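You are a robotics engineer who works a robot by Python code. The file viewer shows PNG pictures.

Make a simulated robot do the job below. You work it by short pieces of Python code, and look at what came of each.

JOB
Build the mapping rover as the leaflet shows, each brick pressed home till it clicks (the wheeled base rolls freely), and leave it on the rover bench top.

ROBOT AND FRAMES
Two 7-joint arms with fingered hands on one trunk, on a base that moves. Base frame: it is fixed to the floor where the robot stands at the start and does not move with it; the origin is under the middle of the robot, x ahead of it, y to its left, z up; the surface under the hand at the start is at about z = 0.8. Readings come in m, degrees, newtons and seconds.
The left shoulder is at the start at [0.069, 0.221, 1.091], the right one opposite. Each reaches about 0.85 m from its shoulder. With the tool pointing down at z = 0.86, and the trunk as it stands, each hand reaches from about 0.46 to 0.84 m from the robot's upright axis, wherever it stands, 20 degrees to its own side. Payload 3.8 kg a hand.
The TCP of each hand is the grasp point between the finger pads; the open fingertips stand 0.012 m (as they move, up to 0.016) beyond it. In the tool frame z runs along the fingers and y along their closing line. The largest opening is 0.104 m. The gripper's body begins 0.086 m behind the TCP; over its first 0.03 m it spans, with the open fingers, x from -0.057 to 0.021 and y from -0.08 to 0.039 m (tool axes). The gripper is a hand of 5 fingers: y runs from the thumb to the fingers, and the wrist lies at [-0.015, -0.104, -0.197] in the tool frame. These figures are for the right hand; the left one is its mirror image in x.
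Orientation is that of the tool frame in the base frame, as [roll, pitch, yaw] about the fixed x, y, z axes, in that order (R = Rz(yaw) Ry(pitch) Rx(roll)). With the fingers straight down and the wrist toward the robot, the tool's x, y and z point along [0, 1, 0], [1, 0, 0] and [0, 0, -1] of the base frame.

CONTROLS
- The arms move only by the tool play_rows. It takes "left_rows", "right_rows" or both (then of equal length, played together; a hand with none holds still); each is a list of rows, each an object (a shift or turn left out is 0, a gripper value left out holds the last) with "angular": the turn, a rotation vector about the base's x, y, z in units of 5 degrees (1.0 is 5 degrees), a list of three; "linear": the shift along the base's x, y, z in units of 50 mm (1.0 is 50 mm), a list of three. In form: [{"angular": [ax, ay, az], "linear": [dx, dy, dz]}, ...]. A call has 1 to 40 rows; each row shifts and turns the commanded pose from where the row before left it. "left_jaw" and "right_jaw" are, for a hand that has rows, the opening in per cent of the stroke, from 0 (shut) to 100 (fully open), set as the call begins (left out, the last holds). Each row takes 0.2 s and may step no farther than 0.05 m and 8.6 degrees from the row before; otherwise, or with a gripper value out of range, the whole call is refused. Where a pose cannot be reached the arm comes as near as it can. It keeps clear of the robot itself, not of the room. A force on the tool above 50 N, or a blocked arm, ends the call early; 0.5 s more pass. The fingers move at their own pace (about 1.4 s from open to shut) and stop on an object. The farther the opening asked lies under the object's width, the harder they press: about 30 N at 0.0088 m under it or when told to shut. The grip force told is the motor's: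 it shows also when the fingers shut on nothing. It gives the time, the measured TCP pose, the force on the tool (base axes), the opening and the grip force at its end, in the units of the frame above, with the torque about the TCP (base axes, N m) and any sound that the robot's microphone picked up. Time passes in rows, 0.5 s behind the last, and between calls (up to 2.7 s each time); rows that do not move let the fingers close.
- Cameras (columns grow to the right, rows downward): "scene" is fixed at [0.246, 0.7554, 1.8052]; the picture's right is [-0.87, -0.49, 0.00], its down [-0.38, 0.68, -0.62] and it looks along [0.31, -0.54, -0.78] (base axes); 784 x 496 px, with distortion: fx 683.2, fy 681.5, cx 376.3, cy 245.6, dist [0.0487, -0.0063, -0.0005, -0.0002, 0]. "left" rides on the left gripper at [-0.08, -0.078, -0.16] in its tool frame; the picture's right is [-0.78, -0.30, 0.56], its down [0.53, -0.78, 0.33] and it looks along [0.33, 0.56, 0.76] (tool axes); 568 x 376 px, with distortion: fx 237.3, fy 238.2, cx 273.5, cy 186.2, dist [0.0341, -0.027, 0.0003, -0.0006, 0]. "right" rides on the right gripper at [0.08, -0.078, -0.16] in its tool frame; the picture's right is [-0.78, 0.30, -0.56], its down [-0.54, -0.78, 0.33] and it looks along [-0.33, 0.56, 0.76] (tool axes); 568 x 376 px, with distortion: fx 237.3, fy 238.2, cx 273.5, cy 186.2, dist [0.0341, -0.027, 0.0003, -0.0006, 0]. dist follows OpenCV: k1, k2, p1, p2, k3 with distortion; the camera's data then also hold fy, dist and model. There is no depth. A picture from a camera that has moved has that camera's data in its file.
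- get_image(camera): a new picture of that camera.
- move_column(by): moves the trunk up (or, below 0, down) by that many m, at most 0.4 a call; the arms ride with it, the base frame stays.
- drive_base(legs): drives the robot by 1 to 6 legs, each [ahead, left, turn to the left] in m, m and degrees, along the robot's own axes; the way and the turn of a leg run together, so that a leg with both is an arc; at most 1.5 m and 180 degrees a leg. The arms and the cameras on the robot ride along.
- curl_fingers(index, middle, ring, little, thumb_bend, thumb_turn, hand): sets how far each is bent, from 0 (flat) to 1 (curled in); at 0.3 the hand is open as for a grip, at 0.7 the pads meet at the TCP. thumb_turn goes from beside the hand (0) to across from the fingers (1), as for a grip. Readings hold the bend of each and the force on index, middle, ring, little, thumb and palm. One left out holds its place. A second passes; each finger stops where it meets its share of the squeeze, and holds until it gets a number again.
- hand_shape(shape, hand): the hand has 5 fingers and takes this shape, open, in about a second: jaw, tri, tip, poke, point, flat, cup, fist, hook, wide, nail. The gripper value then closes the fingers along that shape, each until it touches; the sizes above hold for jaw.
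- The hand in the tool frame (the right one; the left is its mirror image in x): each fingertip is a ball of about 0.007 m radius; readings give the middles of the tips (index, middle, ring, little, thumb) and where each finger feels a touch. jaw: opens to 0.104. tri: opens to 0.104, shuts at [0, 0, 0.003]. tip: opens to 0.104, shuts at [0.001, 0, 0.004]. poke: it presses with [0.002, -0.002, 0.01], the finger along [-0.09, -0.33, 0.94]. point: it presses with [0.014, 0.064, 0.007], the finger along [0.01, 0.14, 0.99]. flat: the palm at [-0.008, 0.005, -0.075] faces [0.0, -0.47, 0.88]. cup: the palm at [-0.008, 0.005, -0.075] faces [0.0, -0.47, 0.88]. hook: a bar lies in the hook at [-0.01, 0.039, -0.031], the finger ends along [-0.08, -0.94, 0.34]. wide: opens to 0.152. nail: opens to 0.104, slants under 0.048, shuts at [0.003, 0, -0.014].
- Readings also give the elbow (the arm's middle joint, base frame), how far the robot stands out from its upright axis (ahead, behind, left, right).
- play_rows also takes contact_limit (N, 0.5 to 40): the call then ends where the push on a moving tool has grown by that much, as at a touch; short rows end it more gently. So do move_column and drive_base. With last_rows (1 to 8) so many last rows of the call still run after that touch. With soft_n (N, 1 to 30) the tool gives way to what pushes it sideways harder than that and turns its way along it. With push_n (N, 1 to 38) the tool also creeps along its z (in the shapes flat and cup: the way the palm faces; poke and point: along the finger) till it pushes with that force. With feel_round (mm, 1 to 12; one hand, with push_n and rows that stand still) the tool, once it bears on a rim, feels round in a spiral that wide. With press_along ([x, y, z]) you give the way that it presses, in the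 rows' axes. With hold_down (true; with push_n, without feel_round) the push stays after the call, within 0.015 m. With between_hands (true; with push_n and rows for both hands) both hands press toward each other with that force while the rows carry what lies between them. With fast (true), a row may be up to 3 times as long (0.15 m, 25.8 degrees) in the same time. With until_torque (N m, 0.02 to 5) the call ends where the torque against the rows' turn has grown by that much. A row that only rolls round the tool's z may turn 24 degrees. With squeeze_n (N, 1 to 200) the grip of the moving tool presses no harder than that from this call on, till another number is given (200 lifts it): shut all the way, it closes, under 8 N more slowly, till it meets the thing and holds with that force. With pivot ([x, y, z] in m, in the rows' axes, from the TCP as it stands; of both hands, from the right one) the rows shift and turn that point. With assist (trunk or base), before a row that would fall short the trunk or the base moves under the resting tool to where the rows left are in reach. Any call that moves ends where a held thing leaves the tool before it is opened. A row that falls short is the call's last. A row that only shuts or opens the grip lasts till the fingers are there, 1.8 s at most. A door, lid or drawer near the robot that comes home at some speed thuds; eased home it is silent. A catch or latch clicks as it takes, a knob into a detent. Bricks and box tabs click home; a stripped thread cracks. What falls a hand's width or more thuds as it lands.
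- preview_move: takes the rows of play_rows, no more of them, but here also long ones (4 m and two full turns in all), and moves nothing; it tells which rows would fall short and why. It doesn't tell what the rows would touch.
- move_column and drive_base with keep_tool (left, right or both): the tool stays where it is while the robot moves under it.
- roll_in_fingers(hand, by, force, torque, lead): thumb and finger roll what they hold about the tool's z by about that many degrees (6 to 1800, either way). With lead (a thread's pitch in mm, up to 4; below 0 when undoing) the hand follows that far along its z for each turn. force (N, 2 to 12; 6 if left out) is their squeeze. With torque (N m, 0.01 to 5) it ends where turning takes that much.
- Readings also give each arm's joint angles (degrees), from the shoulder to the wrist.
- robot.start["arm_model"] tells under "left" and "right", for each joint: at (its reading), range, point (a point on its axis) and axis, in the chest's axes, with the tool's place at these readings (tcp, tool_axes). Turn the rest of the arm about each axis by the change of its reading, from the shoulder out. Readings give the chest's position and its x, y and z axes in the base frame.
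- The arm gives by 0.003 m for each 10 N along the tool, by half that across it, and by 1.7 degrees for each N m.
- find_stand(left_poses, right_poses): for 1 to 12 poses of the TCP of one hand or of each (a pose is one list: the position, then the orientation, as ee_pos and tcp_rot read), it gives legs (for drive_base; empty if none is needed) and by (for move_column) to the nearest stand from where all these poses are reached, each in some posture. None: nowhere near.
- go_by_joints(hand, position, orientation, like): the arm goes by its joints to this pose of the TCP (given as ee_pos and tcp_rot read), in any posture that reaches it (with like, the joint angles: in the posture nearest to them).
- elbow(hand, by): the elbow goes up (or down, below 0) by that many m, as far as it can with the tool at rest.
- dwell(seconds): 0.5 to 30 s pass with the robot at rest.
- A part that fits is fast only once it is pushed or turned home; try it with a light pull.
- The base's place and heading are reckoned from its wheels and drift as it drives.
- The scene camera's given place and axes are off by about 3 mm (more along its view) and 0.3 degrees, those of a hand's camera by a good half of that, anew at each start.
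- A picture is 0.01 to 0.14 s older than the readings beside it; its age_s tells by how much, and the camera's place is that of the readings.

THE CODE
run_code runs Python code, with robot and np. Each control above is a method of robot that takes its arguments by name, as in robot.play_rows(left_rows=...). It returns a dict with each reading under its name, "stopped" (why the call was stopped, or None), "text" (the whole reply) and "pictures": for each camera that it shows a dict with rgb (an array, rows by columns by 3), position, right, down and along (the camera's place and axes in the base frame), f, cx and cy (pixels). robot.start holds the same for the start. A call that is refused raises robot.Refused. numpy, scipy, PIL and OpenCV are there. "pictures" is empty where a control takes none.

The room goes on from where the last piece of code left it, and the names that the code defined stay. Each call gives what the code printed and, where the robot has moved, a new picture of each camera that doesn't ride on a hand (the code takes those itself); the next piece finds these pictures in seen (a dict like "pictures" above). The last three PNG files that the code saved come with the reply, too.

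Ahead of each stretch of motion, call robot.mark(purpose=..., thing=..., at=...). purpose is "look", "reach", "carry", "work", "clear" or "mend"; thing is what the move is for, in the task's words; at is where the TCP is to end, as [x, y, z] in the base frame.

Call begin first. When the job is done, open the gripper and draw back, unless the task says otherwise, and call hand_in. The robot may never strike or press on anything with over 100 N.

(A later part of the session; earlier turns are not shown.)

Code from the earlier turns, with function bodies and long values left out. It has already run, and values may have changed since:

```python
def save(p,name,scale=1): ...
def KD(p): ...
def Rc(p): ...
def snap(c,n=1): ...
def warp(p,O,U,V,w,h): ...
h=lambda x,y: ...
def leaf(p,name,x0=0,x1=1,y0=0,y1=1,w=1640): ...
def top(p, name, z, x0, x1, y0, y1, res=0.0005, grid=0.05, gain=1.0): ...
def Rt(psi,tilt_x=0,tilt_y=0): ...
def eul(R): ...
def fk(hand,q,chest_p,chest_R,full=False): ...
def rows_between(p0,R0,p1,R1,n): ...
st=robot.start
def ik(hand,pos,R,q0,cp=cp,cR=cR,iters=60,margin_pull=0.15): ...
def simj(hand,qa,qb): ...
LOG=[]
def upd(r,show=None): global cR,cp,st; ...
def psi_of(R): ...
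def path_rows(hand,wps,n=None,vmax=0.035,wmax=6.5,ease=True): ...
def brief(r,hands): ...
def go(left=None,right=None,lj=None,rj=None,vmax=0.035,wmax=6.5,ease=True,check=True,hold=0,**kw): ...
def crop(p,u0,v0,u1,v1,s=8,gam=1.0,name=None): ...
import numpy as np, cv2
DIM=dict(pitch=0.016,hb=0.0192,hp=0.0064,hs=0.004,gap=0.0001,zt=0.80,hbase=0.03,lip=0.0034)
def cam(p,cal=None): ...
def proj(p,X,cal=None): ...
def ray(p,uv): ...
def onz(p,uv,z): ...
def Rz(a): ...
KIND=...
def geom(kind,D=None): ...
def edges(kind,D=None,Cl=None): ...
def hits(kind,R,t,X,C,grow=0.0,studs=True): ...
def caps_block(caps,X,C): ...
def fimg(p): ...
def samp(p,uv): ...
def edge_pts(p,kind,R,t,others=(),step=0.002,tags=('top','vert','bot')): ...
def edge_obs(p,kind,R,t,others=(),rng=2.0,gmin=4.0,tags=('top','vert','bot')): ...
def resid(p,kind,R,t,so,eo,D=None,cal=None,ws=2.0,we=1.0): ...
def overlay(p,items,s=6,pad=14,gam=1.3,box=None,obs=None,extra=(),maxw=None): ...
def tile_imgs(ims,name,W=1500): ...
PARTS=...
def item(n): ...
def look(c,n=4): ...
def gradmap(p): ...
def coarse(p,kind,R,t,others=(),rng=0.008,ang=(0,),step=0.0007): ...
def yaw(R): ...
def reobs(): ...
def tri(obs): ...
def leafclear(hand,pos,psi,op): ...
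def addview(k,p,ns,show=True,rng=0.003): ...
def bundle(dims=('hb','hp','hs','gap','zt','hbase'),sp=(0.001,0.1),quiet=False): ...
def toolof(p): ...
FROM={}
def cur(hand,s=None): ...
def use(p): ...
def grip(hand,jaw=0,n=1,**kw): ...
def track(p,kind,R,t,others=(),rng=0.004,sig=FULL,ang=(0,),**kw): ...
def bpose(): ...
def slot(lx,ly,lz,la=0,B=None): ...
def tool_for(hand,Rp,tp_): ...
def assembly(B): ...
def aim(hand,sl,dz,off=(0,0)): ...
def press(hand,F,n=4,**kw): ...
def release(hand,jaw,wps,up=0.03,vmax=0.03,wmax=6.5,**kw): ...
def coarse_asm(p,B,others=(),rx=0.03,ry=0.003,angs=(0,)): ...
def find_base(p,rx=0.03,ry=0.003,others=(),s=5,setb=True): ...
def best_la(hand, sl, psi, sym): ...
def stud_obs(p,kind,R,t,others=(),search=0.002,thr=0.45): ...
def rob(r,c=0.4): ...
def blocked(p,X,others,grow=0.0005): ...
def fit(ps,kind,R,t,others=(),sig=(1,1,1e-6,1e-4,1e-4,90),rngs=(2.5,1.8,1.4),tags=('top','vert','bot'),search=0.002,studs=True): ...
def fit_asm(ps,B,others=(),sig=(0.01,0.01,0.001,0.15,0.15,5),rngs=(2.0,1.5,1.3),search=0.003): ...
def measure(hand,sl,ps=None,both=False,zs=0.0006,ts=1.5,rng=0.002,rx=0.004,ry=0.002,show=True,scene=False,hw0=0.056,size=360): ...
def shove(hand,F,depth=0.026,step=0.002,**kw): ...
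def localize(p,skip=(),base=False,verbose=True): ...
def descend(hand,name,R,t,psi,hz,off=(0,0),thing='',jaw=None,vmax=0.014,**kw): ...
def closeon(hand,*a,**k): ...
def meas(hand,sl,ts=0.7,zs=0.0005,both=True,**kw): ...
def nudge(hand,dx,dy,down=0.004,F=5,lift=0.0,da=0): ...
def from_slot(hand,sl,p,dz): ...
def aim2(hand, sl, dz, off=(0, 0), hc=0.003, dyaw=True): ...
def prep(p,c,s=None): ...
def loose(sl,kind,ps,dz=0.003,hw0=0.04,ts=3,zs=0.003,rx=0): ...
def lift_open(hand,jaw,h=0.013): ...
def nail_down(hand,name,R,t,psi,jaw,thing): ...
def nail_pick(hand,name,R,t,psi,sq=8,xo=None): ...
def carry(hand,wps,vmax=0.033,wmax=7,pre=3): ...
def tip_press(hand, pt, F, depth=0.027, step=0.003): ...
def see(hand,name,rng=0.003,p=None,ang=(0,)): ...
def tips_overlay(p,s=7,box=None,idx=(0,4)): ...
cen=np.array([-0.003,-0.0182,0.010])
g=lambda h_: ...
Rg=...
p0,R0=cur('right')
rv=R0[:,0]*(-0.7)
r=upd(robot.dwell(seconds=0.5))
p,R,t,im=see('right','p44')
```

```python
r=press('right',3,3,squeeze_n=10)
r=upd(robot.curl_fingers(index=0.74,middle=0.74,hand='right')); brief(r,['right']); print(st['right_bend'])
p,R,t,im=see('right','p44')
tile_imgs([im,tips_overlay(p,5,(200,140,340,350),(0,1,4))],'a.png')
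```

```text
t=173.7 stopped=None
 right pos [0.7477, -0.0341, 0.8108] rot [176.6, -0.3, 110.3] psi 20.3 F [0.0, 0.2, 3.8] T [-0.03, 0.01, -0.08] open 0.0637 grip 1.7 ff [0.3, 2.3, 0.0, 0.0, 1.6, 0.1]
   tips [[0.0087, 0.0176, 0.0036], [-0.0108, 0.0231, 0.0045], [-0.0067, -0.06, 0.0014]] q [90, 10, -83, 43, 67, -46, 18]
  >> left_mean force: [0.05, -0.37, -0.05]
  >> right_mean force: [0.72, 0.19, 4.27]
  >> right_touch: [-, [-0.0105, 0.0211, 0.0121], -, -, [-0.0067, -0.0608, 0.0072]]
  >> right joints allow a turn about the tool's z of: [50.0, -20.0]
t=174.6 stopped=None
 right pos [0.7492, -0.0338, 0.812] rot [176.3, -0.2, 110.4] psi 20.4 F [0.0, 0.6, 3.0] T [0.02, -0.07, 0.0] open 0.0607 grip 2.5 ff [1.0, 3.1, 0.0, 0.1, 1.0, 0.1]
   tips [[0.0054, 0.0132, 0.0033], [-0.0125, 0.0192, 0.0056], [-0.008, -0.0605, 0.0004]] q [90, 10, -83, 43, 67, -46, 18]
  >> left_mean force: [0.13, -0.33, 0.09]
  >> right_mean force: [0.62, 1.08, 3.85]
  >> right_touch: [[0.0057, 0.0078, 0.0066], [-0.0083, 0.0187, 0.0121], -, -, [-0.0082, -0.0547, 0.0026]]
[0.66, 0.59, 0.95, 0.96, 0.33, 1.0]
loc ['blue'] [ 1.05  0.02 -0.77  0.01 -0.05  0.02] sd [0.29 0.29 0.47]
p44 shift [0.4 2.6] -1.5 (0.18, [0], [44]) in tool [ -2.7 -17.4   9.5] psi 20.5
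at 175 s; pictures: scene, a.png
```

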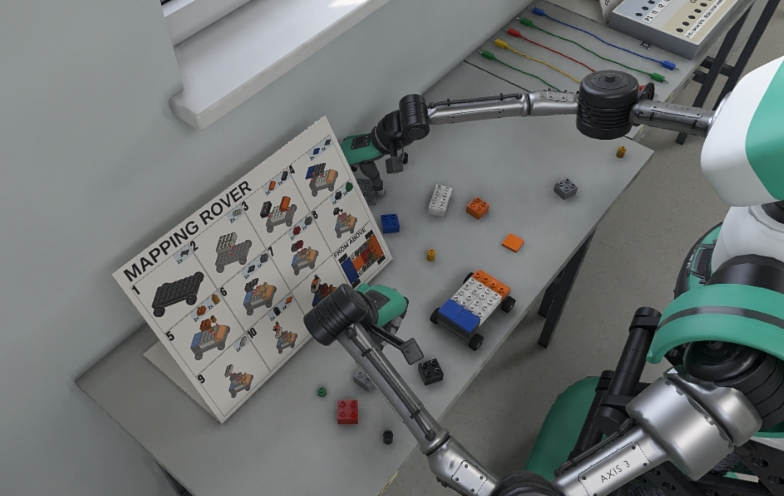

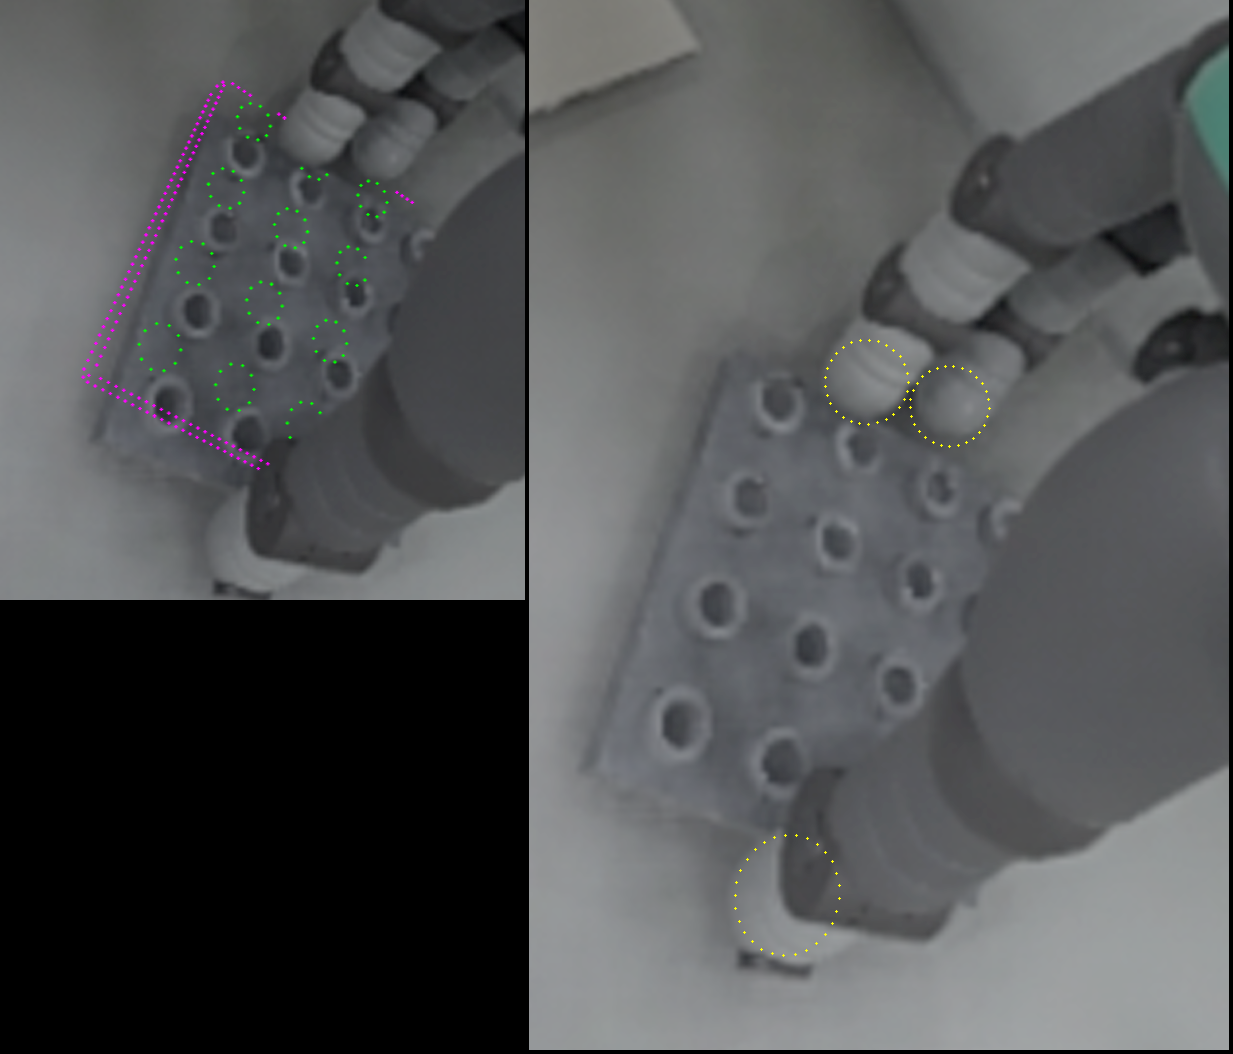

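```python
r=upd(robot.curl_fingers(index=0.62,middle=0.42,thumb_bend=0.27,hand='right')); brief(r,['right']); print(st['right_bend'])
p=look('right'); localize(p,['p44'])
tp,tR=toolof(p); best=None
for da in (0,3,6):
  for dy in (-0.021,-0.024):
    t0=tp+tR@[-0.002,dy,0.009]; t0[2]=DIM['zt']
    o=fit(p,'p44',Rz(psi_of(tR)+da),t0,search=0.004)
    if best is None or o[3][1][0]>best[3][1][0]: best=o
R,t,O,q=best; PARTS['p44'][1:]=[t[0],t[1],yaw(R)]
p,R,t,im=see('right','p44',p=p); print(t,yaw(R))
tile_imgs([im,tips_overlay(p,5,(200,140,340,350),(0,1,4))],'a.png')
```

```text
t=175.9 stopped=None
 right pos [0.7471, -0.0339, 0.812] rot [176.3, -0.2, 110.4] psi 20.4 F [-1.7, 0.0, 3.9] T [0.01, -0.09, 0.02] open 0.0717 grip 2.2 ff [0.0, 4.1, 0.0, 0.0, 0.0, 0.0]
   tips [[0.0059, 0.0185, 0.0036], [-0.0122, 0.0268, 0.0064], [-0.0088, -0.0667, -0.0017]] q [90, 10, -83, 44, 67, -46, 18]
  >> left_mean force: [-0.35, -0.09, 0.27]
  >> right_mean force: [-0.98, -0.07, 3.64]
  >> right_touch: [-, [-0.0086, 0.0255, 0.0139], -, -, -]
[0.62, 0.54, 0.95, 0.96, 0.21, 1.0]
loc ['blue'] [-0.46  0.37 -0.62  0.03  0.04  0.02] sd [0.29 0.29 0.44]
p44 shift [ 1.1 -1.1] 0.2 (0.07, [9], [79]) in tool [ -6.  -23.3   9. ] psi 20.4
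[ 0.72791246 -0.04766954  0.80191544] 23.655877247074276
at 176 s; pictures: scene, a.png
```

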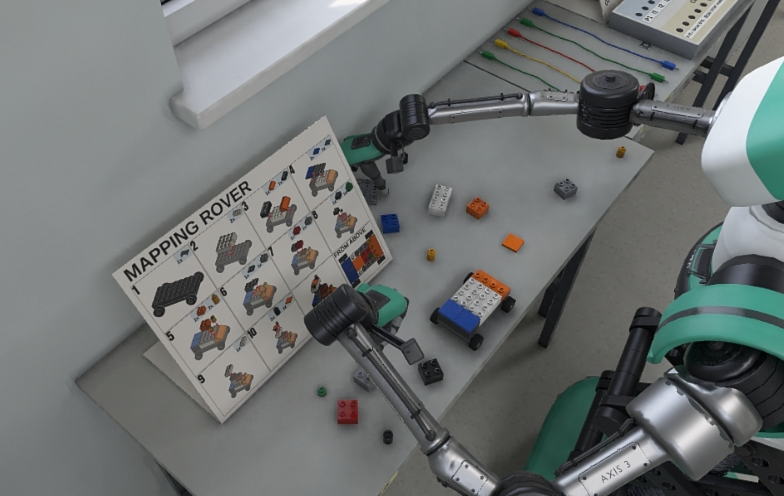

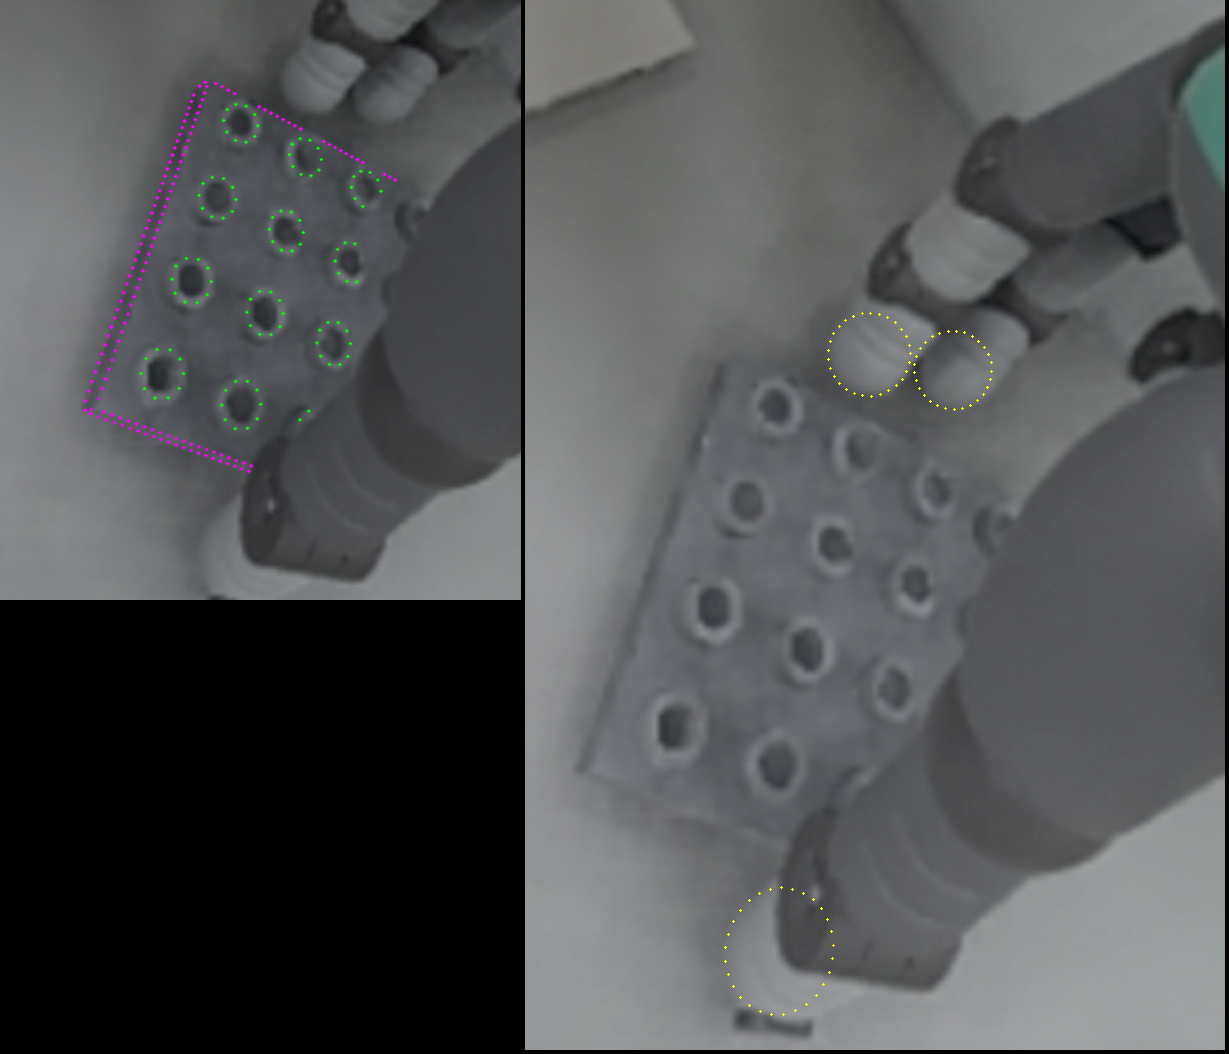

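```python
FROM.clear(); p0,R0=cur('right')
r=go(right=[(p0+[-0.004,-0.002,0.012],R0),(p0+[-0.014,-0.006,0.026],Rt(18,0))],vmax=0.01)
r=upd(robot.hand_shape(shape='nail',hand='right'))
r=grip('right',34,squeeze_n=200)
r=upd(robot.curl_fingers(thumb_bend=0.32,hand='right')); brief(r,['right']); print(st['right_bend'])
r=upd(robot.dwell(seconds=0.5)); print(st['right_fingertips'])
p,R,t,im=see('right','p44')
tile_imgs([im,tips_overlay(p,5,(200,140,340,350),(0,4))],'a.png')
```

```text
t=177.6 stopped=None
 right pos [0.7333, -0.0419, 0.8351] rot [-179.6, 0.5, 108.0] psi 18.0 F [-0.8, 0.6, 0.2] T [0.0, -0.01, 0.02] open 0.0638 grip 0.0 ff [0.0, 0.0, 0.0, 0.0, 0.0, 0.0]
   tips [[0.0059, 0.0175, 0.0036], [-0.0108, 0.0431, 0.0038], [-0.0078, -0.061, 0.0004]] q [93, 12, -83, 48, 67, -54, 22]
  >> right joints allow a turn about the tool's z of: [50.0, -30.0]
t=180.4 stopped=None
 right pos [0.7333, -0.0421, 0.8347] rot [-179.6, 0.5, 108.0] psi 18.0 F [-0.5, -0.7, 0.5] T [0.0, 0.02, -0.03] open 0.035 grip 0.1 ff [0.0, 0.1, 0.0, 0.0, 0.0, 0.1]
   tips [[0.002, 0.0246, -0.0144], [-0.0084, -0.0038, -0.0471], [0.0018, -0.0253, -0.0143]] q [93, 12, -83, 48, 67, -54, 22]
  >> left_mean force: [0.02, -0.04, 0.11]
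  >> right_mean force: [-0.2, 0.19, -0.21]
  >> right joints allow a turn about the tool's z of: [50.0, -30.0]
t=181.7 stopped=None
 right pos [0.7333, -0.0422, 0.8347] rot [-179.6, 0.5, 108.0] psi 18.0 F [-0.2, -0.6, -0.4] T [-0.03, -0.01, 0.02] open 0.0603 grip 0.0 ff [0.0, 0.1, 0.1, 0.0, 0.0, 0.1]
   tips [[0.002, 0.0246, -0.0144], [-0.0084, -0.0038, -0.0471], [-0.013, -0.0478, 0.0015]] q [93, 12, -83, 48, 67, -54, 22]
  >> left_mean force: [0.15, 0.05, 0.0]
  >> right_mean force: [0.21, 0.08, 0.07]
[0.67, 0.93, 0.95, 0.96, 0.34, 1.0]
[[0.002, 0.0246, -0.0144], [-0.0084, -0.0038, -0.0471], [-0.0253, -0.0073, -0.0562], [-0.0358, -0.0086, -0.0613], [-0.0139, -0.054, 0.0009]]
loc ['blue'] [-0.34 -0.47 -0.21 -0.03  0.03  0.  ] sd [0.33 0.34 0.54]
p44 shift [ 1.1 -1.3] 0.3 (0.11, [13], [104]) in tool [-2.9 -7.1 33.3] psi 18.0
at 182 s; pictures: scene, a.png
```

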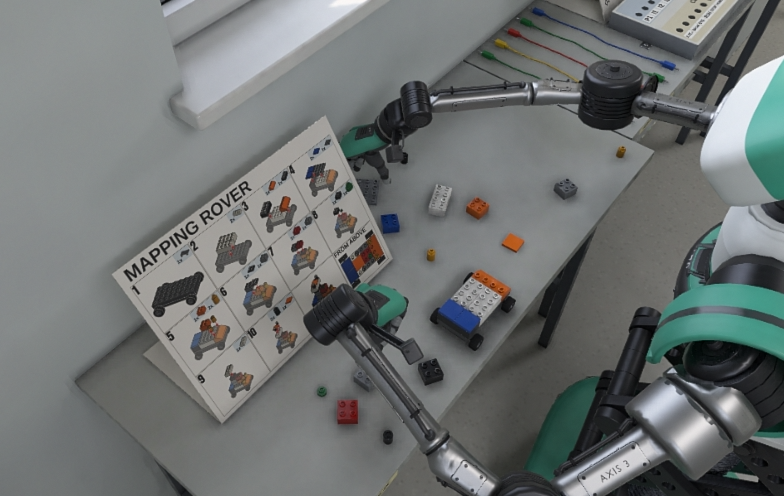

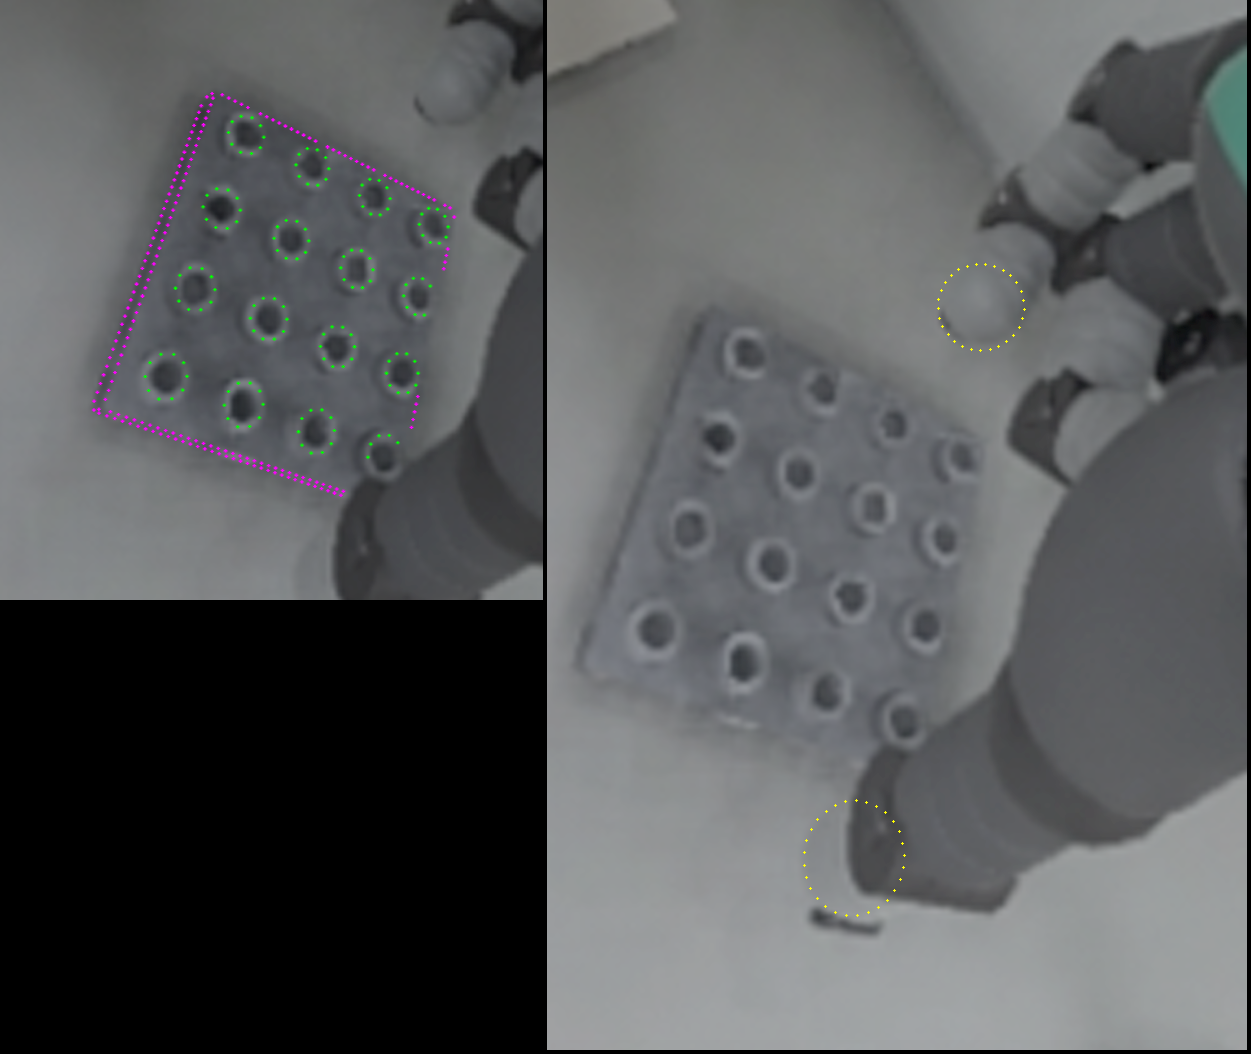

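```python
PARTS['p44'][1:]=[t[0],t[1],yaw(R)]
r=upd(robot.curl_fingers(thumb_bend=0.32,thumb_turn=0.96,hand='right')); brief(r,['right']); print(st['right_bend'])
r=upd(robot.dwell(seconds=0.5)); print(st['right_fingertips'],st['right_bend'])
p,R,t,im=see('right','p44')
tile_imgs([tips_overlay(p,5,(200,140,340,350),(0,4))],'a.png')
```

```text
t=183.0 stopped=None
 right pos [0.7333, -0.0422, 0.8347] rot [-179.6, 0.5, 108.0] psi 18.0 F [-0.4, 0.2, -0.4] T [-0.02, 0.01, 0.0] open 0.0691 grip 0.0 ff [0.0, 0.0, 0.0, 0.0, 0.0, 0.1]
   tips [[0.002, 0.0246, -0.0144], [-0.0084, -0.0038, -0.0471], [0.0061, -0.058, 0.0016]] q [93, 12, -83, 48, 67, -54, 22]
  >> left_mean force: [0.1, -0.2, -0.13]
  >> right_mean force: [-0.07, -0.16, -0.22]
[0.67, 0.93, 0.95, 0.96, 0.35, 0.99]
[[0.002, 0.0246, -0.0144], [-0.0084, -0.0038, -0.0471], [-0.0253, -0.0073, -0.0562], [-0.0358, -0.0086, -0.0613], [0.0061, -0.058, 0.0016]] [0.67, 0.93, 0.95, 0.96, 0.35, 0.99]
loc ['blue'] [-0.33 -0.49 -0.22 -0.03  0.03  0.  ] sd [0.33 0.34 0.54]
p44 shift [ 0. -0.] 0.0 (0.12, [12], [92]) in tool [-2.9 -7.1 33.3] psi 18.0
at 184 s; pictures: scene, a.png
```

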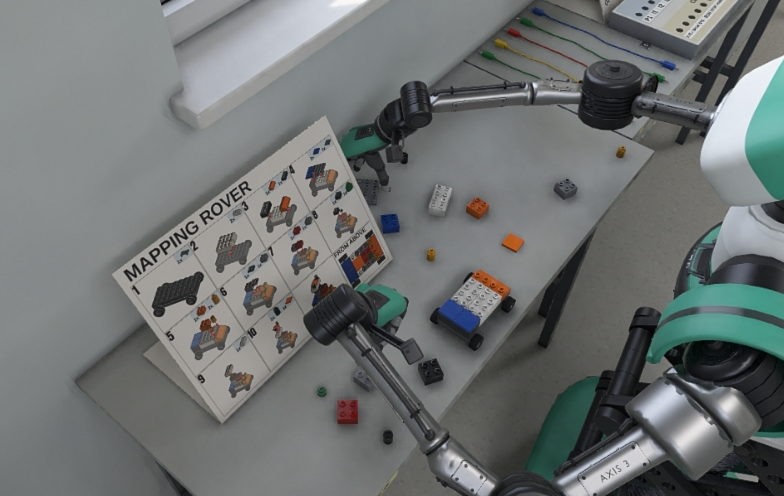

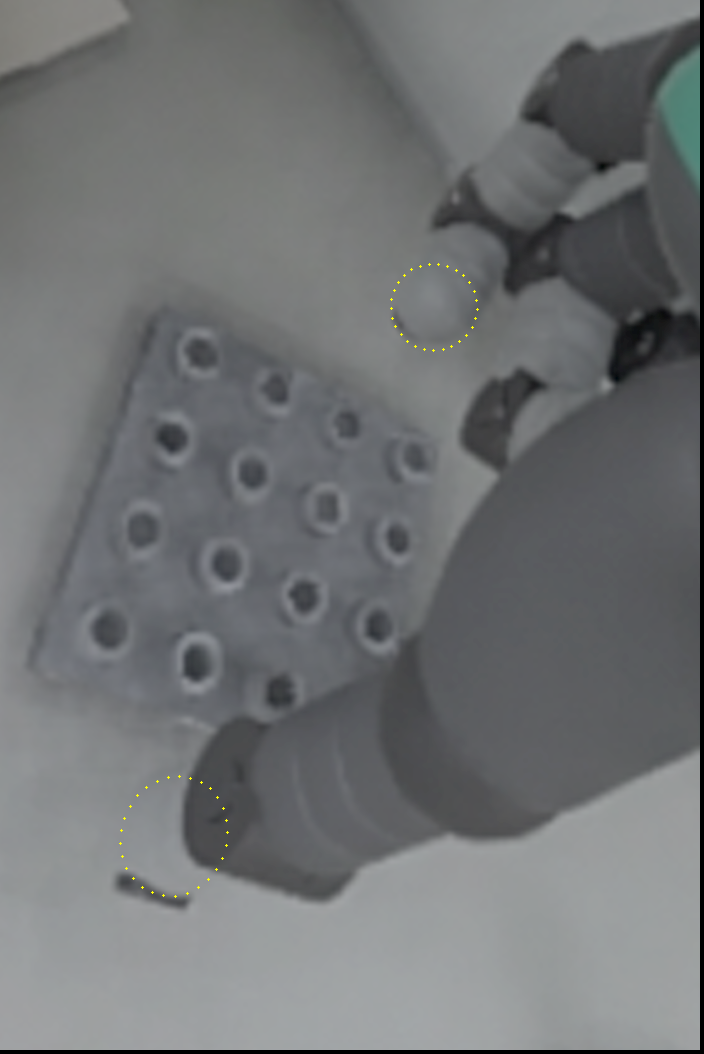

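```python
Rg=Rt(yaw(R)+3,13.5); cen=np.array([0.004,-0.013,0.0008])
g=lambda h_:t+[0,0,h_]-Rg@cen
r=go(right=[(g(0.018),Rg),(g(0.012),Rg)],vmax=0.008,wmax=4,contact_limit=3,ease=False,hold=1)
p,R,t,im=see('right','p44'); print(t,yaw(R))
if r['stopped'] is None:
    Rg=Rt(yaw(R)+3,13.5)
    r=go(right=[(g(0.009),Rg),(g(-0.004),Rg)],vmax=0.002,contact_limit=3,ease=False)
    p,R,t,im=see('right','p44')
tile_imgs([im,tips_overlay(p,5,(200,140,340,350),(0,4))],'a.png')
```

```text
PREVIEW: right hand would fall short: row 3, 4 (row 3: the arm is stretched; short by 0.005 m and 3.0 degrees; the last pose is in reach with the trunk moved by -0.05 m; with assist the robot looks for a place from which the rows are in reach)
right fingertips at the last pose, as now bent (base frame): [[0.764, -0.03, 0.82], [0.751, -0.049, 0.859], [0.757, -0.064, 0.868], [0.763, -0.073, 0.874], [0.688, -0.064, 0.823]]
Traceback (most recent call last):
  File "code93", line 4, in <module>
    r=go(right=[(g(0.018),Rg),(g(0.012),Rg)],vmax=0.008,wmax=4,contact_limit=3,ease=False,hold=1)
  File "code11", line 42, in go
    print('PREVIEW:',pv['text']); raise RuntimeError('not in reach')
                                  ^^^^^^^^^^^^^^^^^^^^^^^^^^^^^^^^^^
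RuntimeError: not in reach
at 184 s; pictures: scene
```

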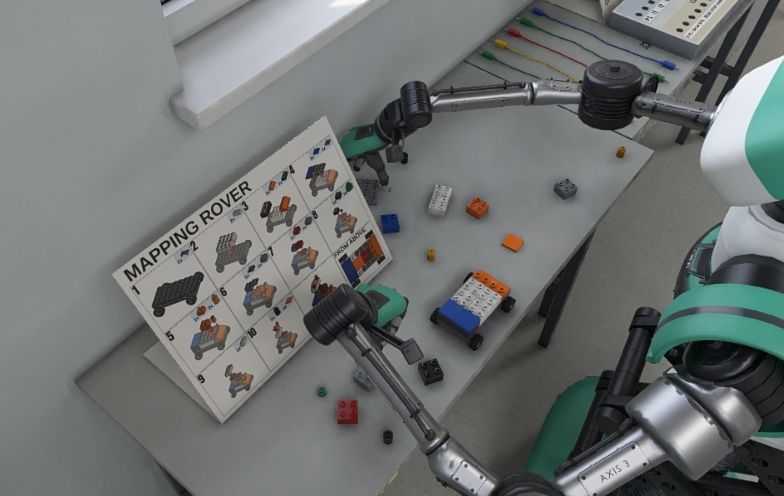

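```python
p,R,t,im=see('right','p44')
print(R,t, yaw(R))
save(p,'r.png',2)
ps=look('scene'); save(ps,'s.png',2)
tile_imgs([im],'o.png')
for k in st:
    if 'right' in k and 'stopped' not in k: print(k, st[k])
print(DIM)
print(KIND['p44'])
```

```text
loc ['blue'] [-0.33 -0.49 -0.23 -0.03  0.03  0.  ] sd [0.33 0.34 0.55]
p44 shift [ 0. -0.] 0.0 (0.13, [12], [93]) in tool [-3.  -7.1 33.3] psi 18.0
[[ 0.9150825  -0.40326668  0.        ]
 [ 0.40326668  0.9150825   0.        ]
 [ 0.          0.          1.        ]] [ 0.72794765 -0.04782148  0.80191544] 23.782554122683077
right_ee_pos [0.7333, -0.0422, 0.8347]
right_tcp_rot [-179.6, 0.5, 108.0]
right_ft_force [1.0, 0.2, 0.4]
right_torque [0.0, 0.0, 0.03]
right_opening 0.0691
right_finger_force 0.0
right_shape fingers
right_bend [0.67, 0.93, 0.95, 0.96, 0.35, 0.99]
right_finger forces [0.0, 0.0, 0.1, 0.1, 0.1, 0.1]
right_fingertips [[0.002, 0.0246, -0.0144], [-0.0084, -0.0038, -0.0471], [-0.0253, -0.0073, -0.0562], [-0.0358, -0.0086, -0.0613], [0.0061, -0.058, 0.0016]]
right_joint angles [92.6, 11.9, -82.8, 47.7, 66.7, -53.5, 21.9]
right_elbow [0.3598, -0.2496, 1.0513]
right_mean force [-0.14, 0.47, -0.07]
right joints allow a turn about the tool's z of [50.0, -30.0]
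right_touch [None, [-0.0086, 0.0255, 0.0139], None, None, None]
{'pitch': 0.016, 'hb': np.float64(0.018540370080493668), 'hp': np.float64(0.0057622575341161495), 'hs': np.float64(0.004434619395580589), 'gap': np.float64(0.0003262536241125145), 'zt': np.float64(0.8019154370513653), 'hbase': np.float64(0.031506746733390496), 'lip': 0.0062}
(4, 4, 'hp', 'box')
at 184 s; pictures: r.png, s.png, o.png
```

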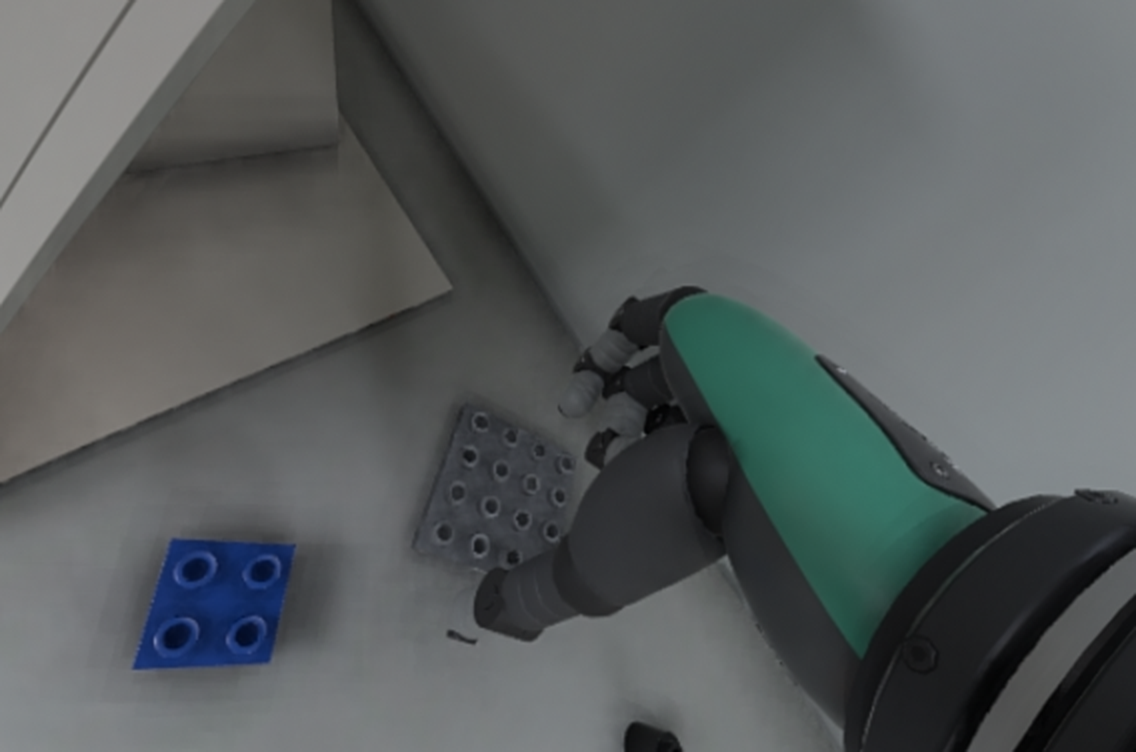

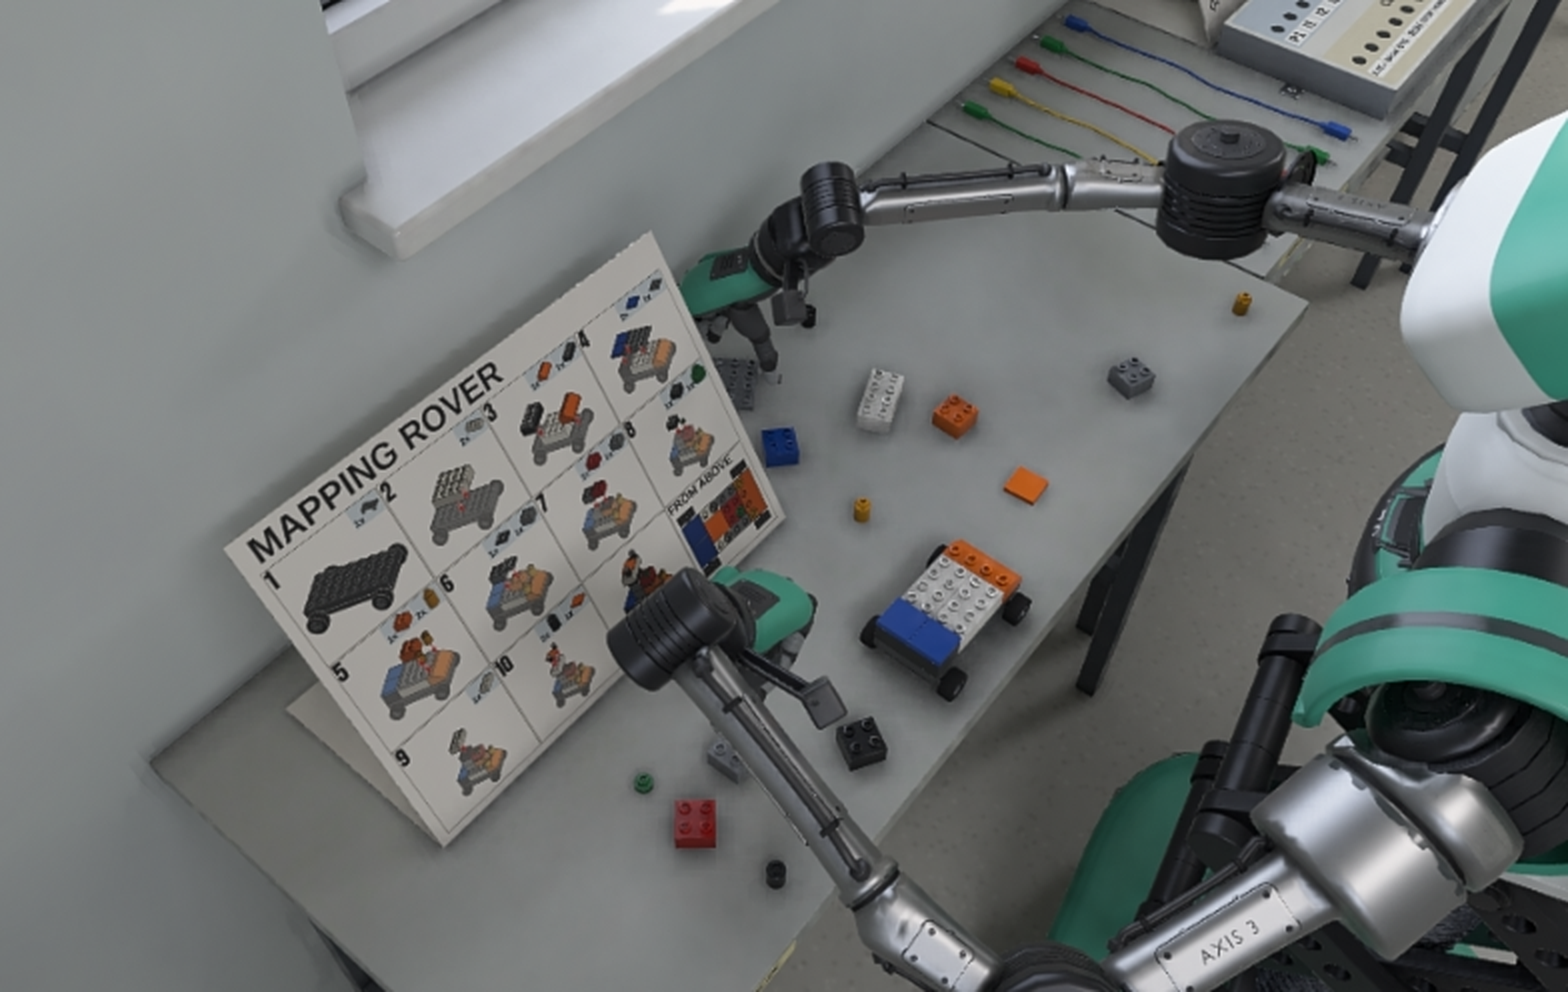

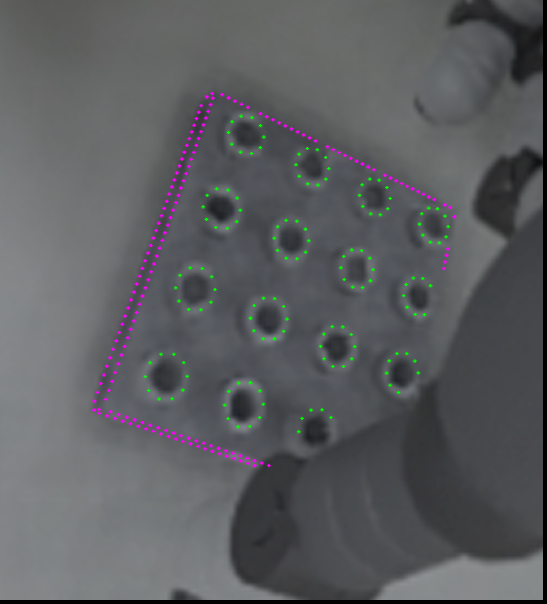

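```python
def parse(txt):
    d={}
    for l in txt.split('\n'):
        if ': ' in l:
            k,v=l.split(': ',1)
            try: d[k]=eval(v,{'null':None,'None':None})
            except Exception: d[k]=v
    return d
for txt in LOG[-24:]:
    r=parse(txt)
    tp=r.get('right_fingertips')
    print(r.get('t'), r.get('right_shape'), r.get('right_ee_pos'), r.get('right_tcp_rot'), 'op',r.get('right_opening'),'ff',r.get('right_finger_force'),'F',r.get('right_ft_force'))
    print('    bend',r.get('right_bend'),'forces',r.get('right_finger forces'))
    print('    tips',tp[0],tp[1],tp[4],' touch',r.get('right_touch'))
```

```text
155.2 nail [0.7378, -0.0431, 0.8078] [-179.9, -0.2, 110.2] op 0.0032 ff 0.0 F [0.1, -0.4, -0.3]
    bend [0.75, 0.93, 0.95, 0.96, 0.5, 1.0] forces [0.1, 0.0, 0.0, 0.0, 0.0, 0.0]
    tips [0.0039, 0.0075, -0.0141] [-0.0087, -0.0042, -0.0472] [0.0026, -0.0103, -0.0151]  touch None
156.5 nail [0.7376, -0.043, 0.8305] [180.0, -0.2, 110.2] op 0.0003 ff 9.0 F [-0.2, -0.2, 0.7]
    bend [0.77, 0.98, 0.99, 1.0, 0.51, 1.0] forces [0.0, 0.1, 0.0, 0.0, 0.1, 0.1]
    tips [0.0037, 0.0026, -0.0141] [-0.0082, -0.0048, -0.0547] [0.0034, -0.0065, -0.0158]  touch None
157.4 tri [0.7375, -0.0429, 0.8302] [-179.9, -0.2, 110.2] op 0.0932 ff 0.0 F [1.3, 0.2, 1.4]
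    bend [0.33, 0.37, 0.96, 0.98, 0.34, 0.98] forces [0.0, 0.0, 0.0, 0.0, 0.0, 0.0]
    tips [0.0063, 0.0555, 0.0036] [-0.0105, 0.0494, 0.0045] [0.0008, -0.0561, 0.0028]  touch None
159.4 tri [0.7351, -0.0445, 0.8194] [-179.5, 0.2, 111.7] op 0.0722 ff 0.1 F [-0.3, 0.1, 1.0]
    bend [0.42, 0.42, 0.95, 0.96, 0.42, 0.99] forces [0.0, 0.0, 0.0, 0.0, 0.0, 0.0]
    tips [0.0081, 0.0435, 0.0045] [-0.0087, 0.0429, 0.0031] [0.0, -0.0442, 0.0034]  touch None
161.6 tri [0.7345, -0.0415, 0.8125] [179.6, 0.1, 111.7] op 0.0726 ff 0.0 F [-0.6, -0.7, 2.4]
    bend [0.42, 0.42, 0.95, 0.96, 0.42, 0.99] forces [0.1, 2.0, 0.1, 0.1, 0.1, 0.1]
    tips [0.0081, 0.0435, 0.0045] [-0.0088, 0.0434, 0.0037] [-0.0001, -0.0453, 0.0025]  touch [-, [-0.0115, 0.0436, 0.0118], -, -, -]
163.6 tri [0.7343, -0.042, 0.8124] [180.0, -0.3, 111.7] op 0.0589 ff 5.3 F [-0.3, 0.4, 5.9]
    bend [0.48, 0.48, 0.99, 1.0, 0.47, 1.0] forces [2.5, 4.6, 0.0, 0.0, 5.0, 0.0]
    tips [0.0089, 0.0348, 0.0042] [-0.0078, 0.0355, 0.0047] [-0.0002, -0.0376, 0.0026]  touch [[0.0083, 0.0303, 0.0058], [-0.0103, 0.0322, 0.0079], -, -, [-0.0001, -0.0328, 0.0057]]
164.6 tri [0.7348, -0.0425, 0.82] [-179.8, -0.3, 111.7] op 0.0456 ff 5.2 F [-0.4, -0.4, 1.3]
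    bend [0.54, 0.54, 0.99, 1.0, 0.53, 1.0] forces [0.2, 0.7, 0.0, 0.0, 0.9, 0.0]
    tips [0.0076, 0.0278, 0.0025] [-0.0084, 0.0285, 0.0029] [0.0012, -0.0288, 0.0025]  touch [-, [-0.0093, 0.0254, 0.0093], -, -, [-0.0028, -0.0284, 0.0097]]
165.7 tri [0.7356, -0.0425, 0.8316] [-179.8, -0.3, 111.6] op 0.0474 ff 0.0 F [-0.3, -0.4, -0.6]
    bend [0.51, 0.51, 0.96, 0.97, 0.53, 1.0] forces [0.0, 0.1, 0.0, 0.0, 0.1, 0.1]
    tips [0.0068, 0.0324, 0.0031] [-0.0082, 0.0312, 0.0044] [0.0, -0.033, 0.003]  touch None
166.9 fingers [0.7353, -0.0423, 0.8315] [-179.8, -0.3, 111.7] op 0.0673 ff 0.0 F [-0.1, -0.2, 1.0]
    bend [0.58, 0.57, 0.95, 0.96, 0.33, 1.0] forces [0.1, 0.1, 0.0, 0.0, 0.0, 0.0]
    tips [0.006, 0.0231, 0.0033] [-0.0115, 0.0228, 0.0037] [-0.0038, -0.0594, 0.0016]  touch None
168.3 fingers [0.749, -0.0349, 0.8207] [177.1, -0.1, 110.4] op 0.0691 ff 0.0 F [-0.3, 0.0, 0.1]
    bend [0.58, 0.57, 0.95, 0.96, 0.33, 1.0] forces [0.1, 0.0, 0.0, 0.1, 0.1, 0.0]
    tips [0.006, 0.0231, 0.0033] [-0.0115, 0.0228, 0.0037] [-0.0056, -0.0617, 0.0004]  touch None
170.2 fingers [0.7489, -0.0343, 0.8107] [177.3, 0.0, 110.4] op 0.0691 ff 1.4 F [0.3, 0.4, 3.7]
    bend [0.58, 0.58, 0.95, 0.96, 0.33, 1.0] forces [1.7, 1.1, 0.0, 0.0, 0.2, 0.0]
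    tips [0.006, 0.0231, 0.0033] [-0.0115, 0.0228, 0.0037] [-0.0056, -0.0617, 0.0004]  touch [[0.0099, 0.0237, 0.0118], [-0.0073, 0.0211, 0.0119], -, -, -]
171.5 fingers [0.7472, -0.0336, 0.8111] [176.6, -0.2, 110.4] op 0.0692 ff 3.8 F [0.1, -1.7, 7.8]
    bend [0.58, 0.59, 0.95, 0.96, 0.35, 1.0] forces [0.7, 4.3, 0.0, 0.0, 2.3, 0.1]
    tips [0.006, 0.0231, 0.0033] [-0.0112, 0.0218, 0.0041] [-0.0059, -0.0617, 0.0002]  touch [[0.01, 0.0231, 0.0121], [-0.0084, 0.02, 0.0122], -, -, [-0.0054, -0.0613, 0.0067]]
172.4 fingers [0.7477, -0.0338, 0.8115] [176.5, -0.2, 110.3] op 0.0667 ff 4.2 F [0.2, -0.4, 7.3]
    bend [0.6, 0.58, 0.95, 0.96, 0.3, 1.0] forces [1.2, 4.1, 0.0, 0.0, 2.3, 0.1]
    tips [0.0074, 0.0191, 0.0039] [-0.0106, 0.0216, 0.0045] [-0.0067, -0.06, 0.0014]  touch [[0.012, 0.02, 0.0118], [-0.0102, 0.0202, 0.0118], -, -, [-0.0057, -0.061, 0.0079]]
172.9 fingers [0.7476, -0.0339, 0.8115] [176.5, -0.2, 110.3] op 0.0667 ff 3.0 F [0.3, -0.2, 7.1]
    bend [0.6, 0.58, 0.95, 0.96, 0.3, 1.0] forces [0.9, 3.8, 0.0, 0.0, 2.2, 0.0]
    tips [0.0074, 0.0191, 0.0039] [-0.0106, 0.0216, 0.0045] [-0.0067, -0.06, 0.0014]  touch [[0.0114, 0.02, 0.012], [-0.0112, 0.0203, 0.0125], -, -, [-0.0068, -0.0615, 0.0069]]
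173.7 fingers [0.7477, -0.0341, 0.8108] [176.6, -0.3, 110.3] op 0.0637 ff 1.7 F [0.0, 0.2, 3.8]
    bend [0.62, 0.58, 0.95, 0.96, 0.28, 1.0] forces [0.3, 2.3, 0.0, 0.0, 1.6, 0.1]
    tips [0.0087, 0.0176, 0.0036] [-0.0108, 0.0231, 0.0045] [-0.0067, -0.06, 0.0014]  touch [-, [-0.0105, 0.0211, 0.0121], -, -, [-0.0067, -0.0608, 0.0072]]
174.6 fingers [0.7492, -0.0338, 0.812] [176.3, -0.2, 110.4] op 0.0607 ff 2.5 F [0.0, 0.6, 3.0]
    bend [0.66, 0.59, 0.95, 0.96, 0.33, 1.0] forces [1.0, 3.1, 0.0, 0.1, 1.0, 0.1]
    tips [0.0054, 0.0132, 0.0033] [-0.0125, 0.0192, 0.0056] [-0.008, -0.0605, 0.0004]  touch [[0.0057, 0.0078, 0.0066], [-0.0083, 0.0187, 0.0121], -, -, [-0.0082, -0.0547, 0.0026]]
175.9 fingers [0.7471, -0.0339, 0.812] [176.3, -0.2, 110.4] op 0.0717 ff 2.2 F [-1.7, 0.0, 3.9]
    bend [0.62, 0.54, 0.95, 0.96, 0.21, 1.0] forces [0.0, 4.1, 0.0, 0.0, 0.0, 0.0]
    tips [0.0059, 0.0185, 0.0036] [-0.0122, 0.0268, 0.0064] [-0.0088, -0.0667, -0.0017]  touch [-, [-0.0086, 0.0255, 0.0139], -, -, -]
177.6 fingers [0.7333, -0.0419, 0.8351] [-179.6, 0.5, 108.0] op 0.0638 ff 0.0 F [-0.8, 0.6, 0.2]
    bend [0.62, 0.42, 0.95, 0.96, 0.3, 1.0] forces [0.0, 0.0, 0.0, 0.0, 0.0, 0.0]
    tips [0.0059, 0.0175, 0.0036] [-0.0108, 0.0431, 0.0038] [-0.0078, -0.061, 0.0004]  touch None
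178.5 nail [0.7333, -0.0422, 0.8348] [-179.6, 0.5, 108.0] op 0.0985 ff 0.1 F [1.0, -0.1, 0.6]
    bend [0.3, 0.9, 0.95, 0.96, 0.34, 0.98] forces [0.1, 0.1, 0.0, 0.0, 0.0, 0.1]
    tips [-0.0004, 0.0599, 0.0017] [-0.0088, -0.0042, -0.0438] [-0.0009, -0.0585, 0.0012]  touch None
180.4 nail [0.7333, -0.0421, 0.8347] [-179.6, 0.5, 108.0] op 0.035 ff 0.1 F [-0.5, -0.7, 0.5]
    bend [0.68, 0.93, 0.95, 0.96, 0.49, 1.0] forces [0.0, 0.1, 0.0, 0.0, 0.0, 0.1]
    tips [0.002, 0.0246, -0.0144] [-0.0084, -0.0038, -0.0471] [0.0018, -0.0253, -0.0143]  touch None
181.7 fingers [0.7333, -0.0422, 0.8347] [-179.6, 0.5, 108.0] op 0.0603 ff 0.0 F [-0.2, -0.6, -0.4]
    bend [0.67, 0.93, 0.95, 0.96, 0.34, 1.0] forces [0.0, 0.1, 0.1, 0.0, 0.0, 0.1]
    tips [0.002, 0.0246, -0.0144] [-0.0084, -0.0038, -0.0471] [-0.013, -0.0478, 0.0015]  touch None
182.2 fingers [0.7333, -0.0422, 0.8347] [-179.6, 0.5, 108.0] op 0.0676 ff 0.1 F [-0.3, 0.4, 0.7]
    bend [0.67, 0.93, 0.95, 0.96, 0.34, 1.0] forces [0.0, 0.1, 0.0, 0.0, 0.0, 0.0]
    tips [0.002, 0.0246, -0.0144] [-0.0084, -0.0038, -0.0471] [-0.0139, -0.054, 0.0009]  touch None
183.0 fingers [0.7333, -0.0422, 0.8347] [-179.6, 0.5, 108.0] op 0.0691 ff 0.0 F [-0.4, 0.2, -0.4]
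    bend [0.67, 0.93, 0.95, 0.96, 0.35, 0.99] forces [0.0, 0.0, 0.0, 0.0, 0.0, 0.1]
    tips [0.002, 0.0246, -0.0144] [-0.0084, -0.0038, -0.0471] [0.0061, -0.058, 0.0016]  touch None
183.5 fingers [0.7333, -0.0422, 0.8347] [-179.6, 0.5, 108.0] op 0.0691 ff 0.0 F [1.0, 0.2, 0.4]
    bend [0.67, 0.93, 0.95, 0.96, 0.35, 0.99] forces [0.0, 0.0, 0.1, 0.1, 0.1, 0.1]
    tips [0.002, 0.0246, -0.0144] [-0.0084, -0.0038, -0.0471] [0.0061, -0.058, 0.0016]  touch None
at 184 s; pictures: none, as the robot has not moved
```

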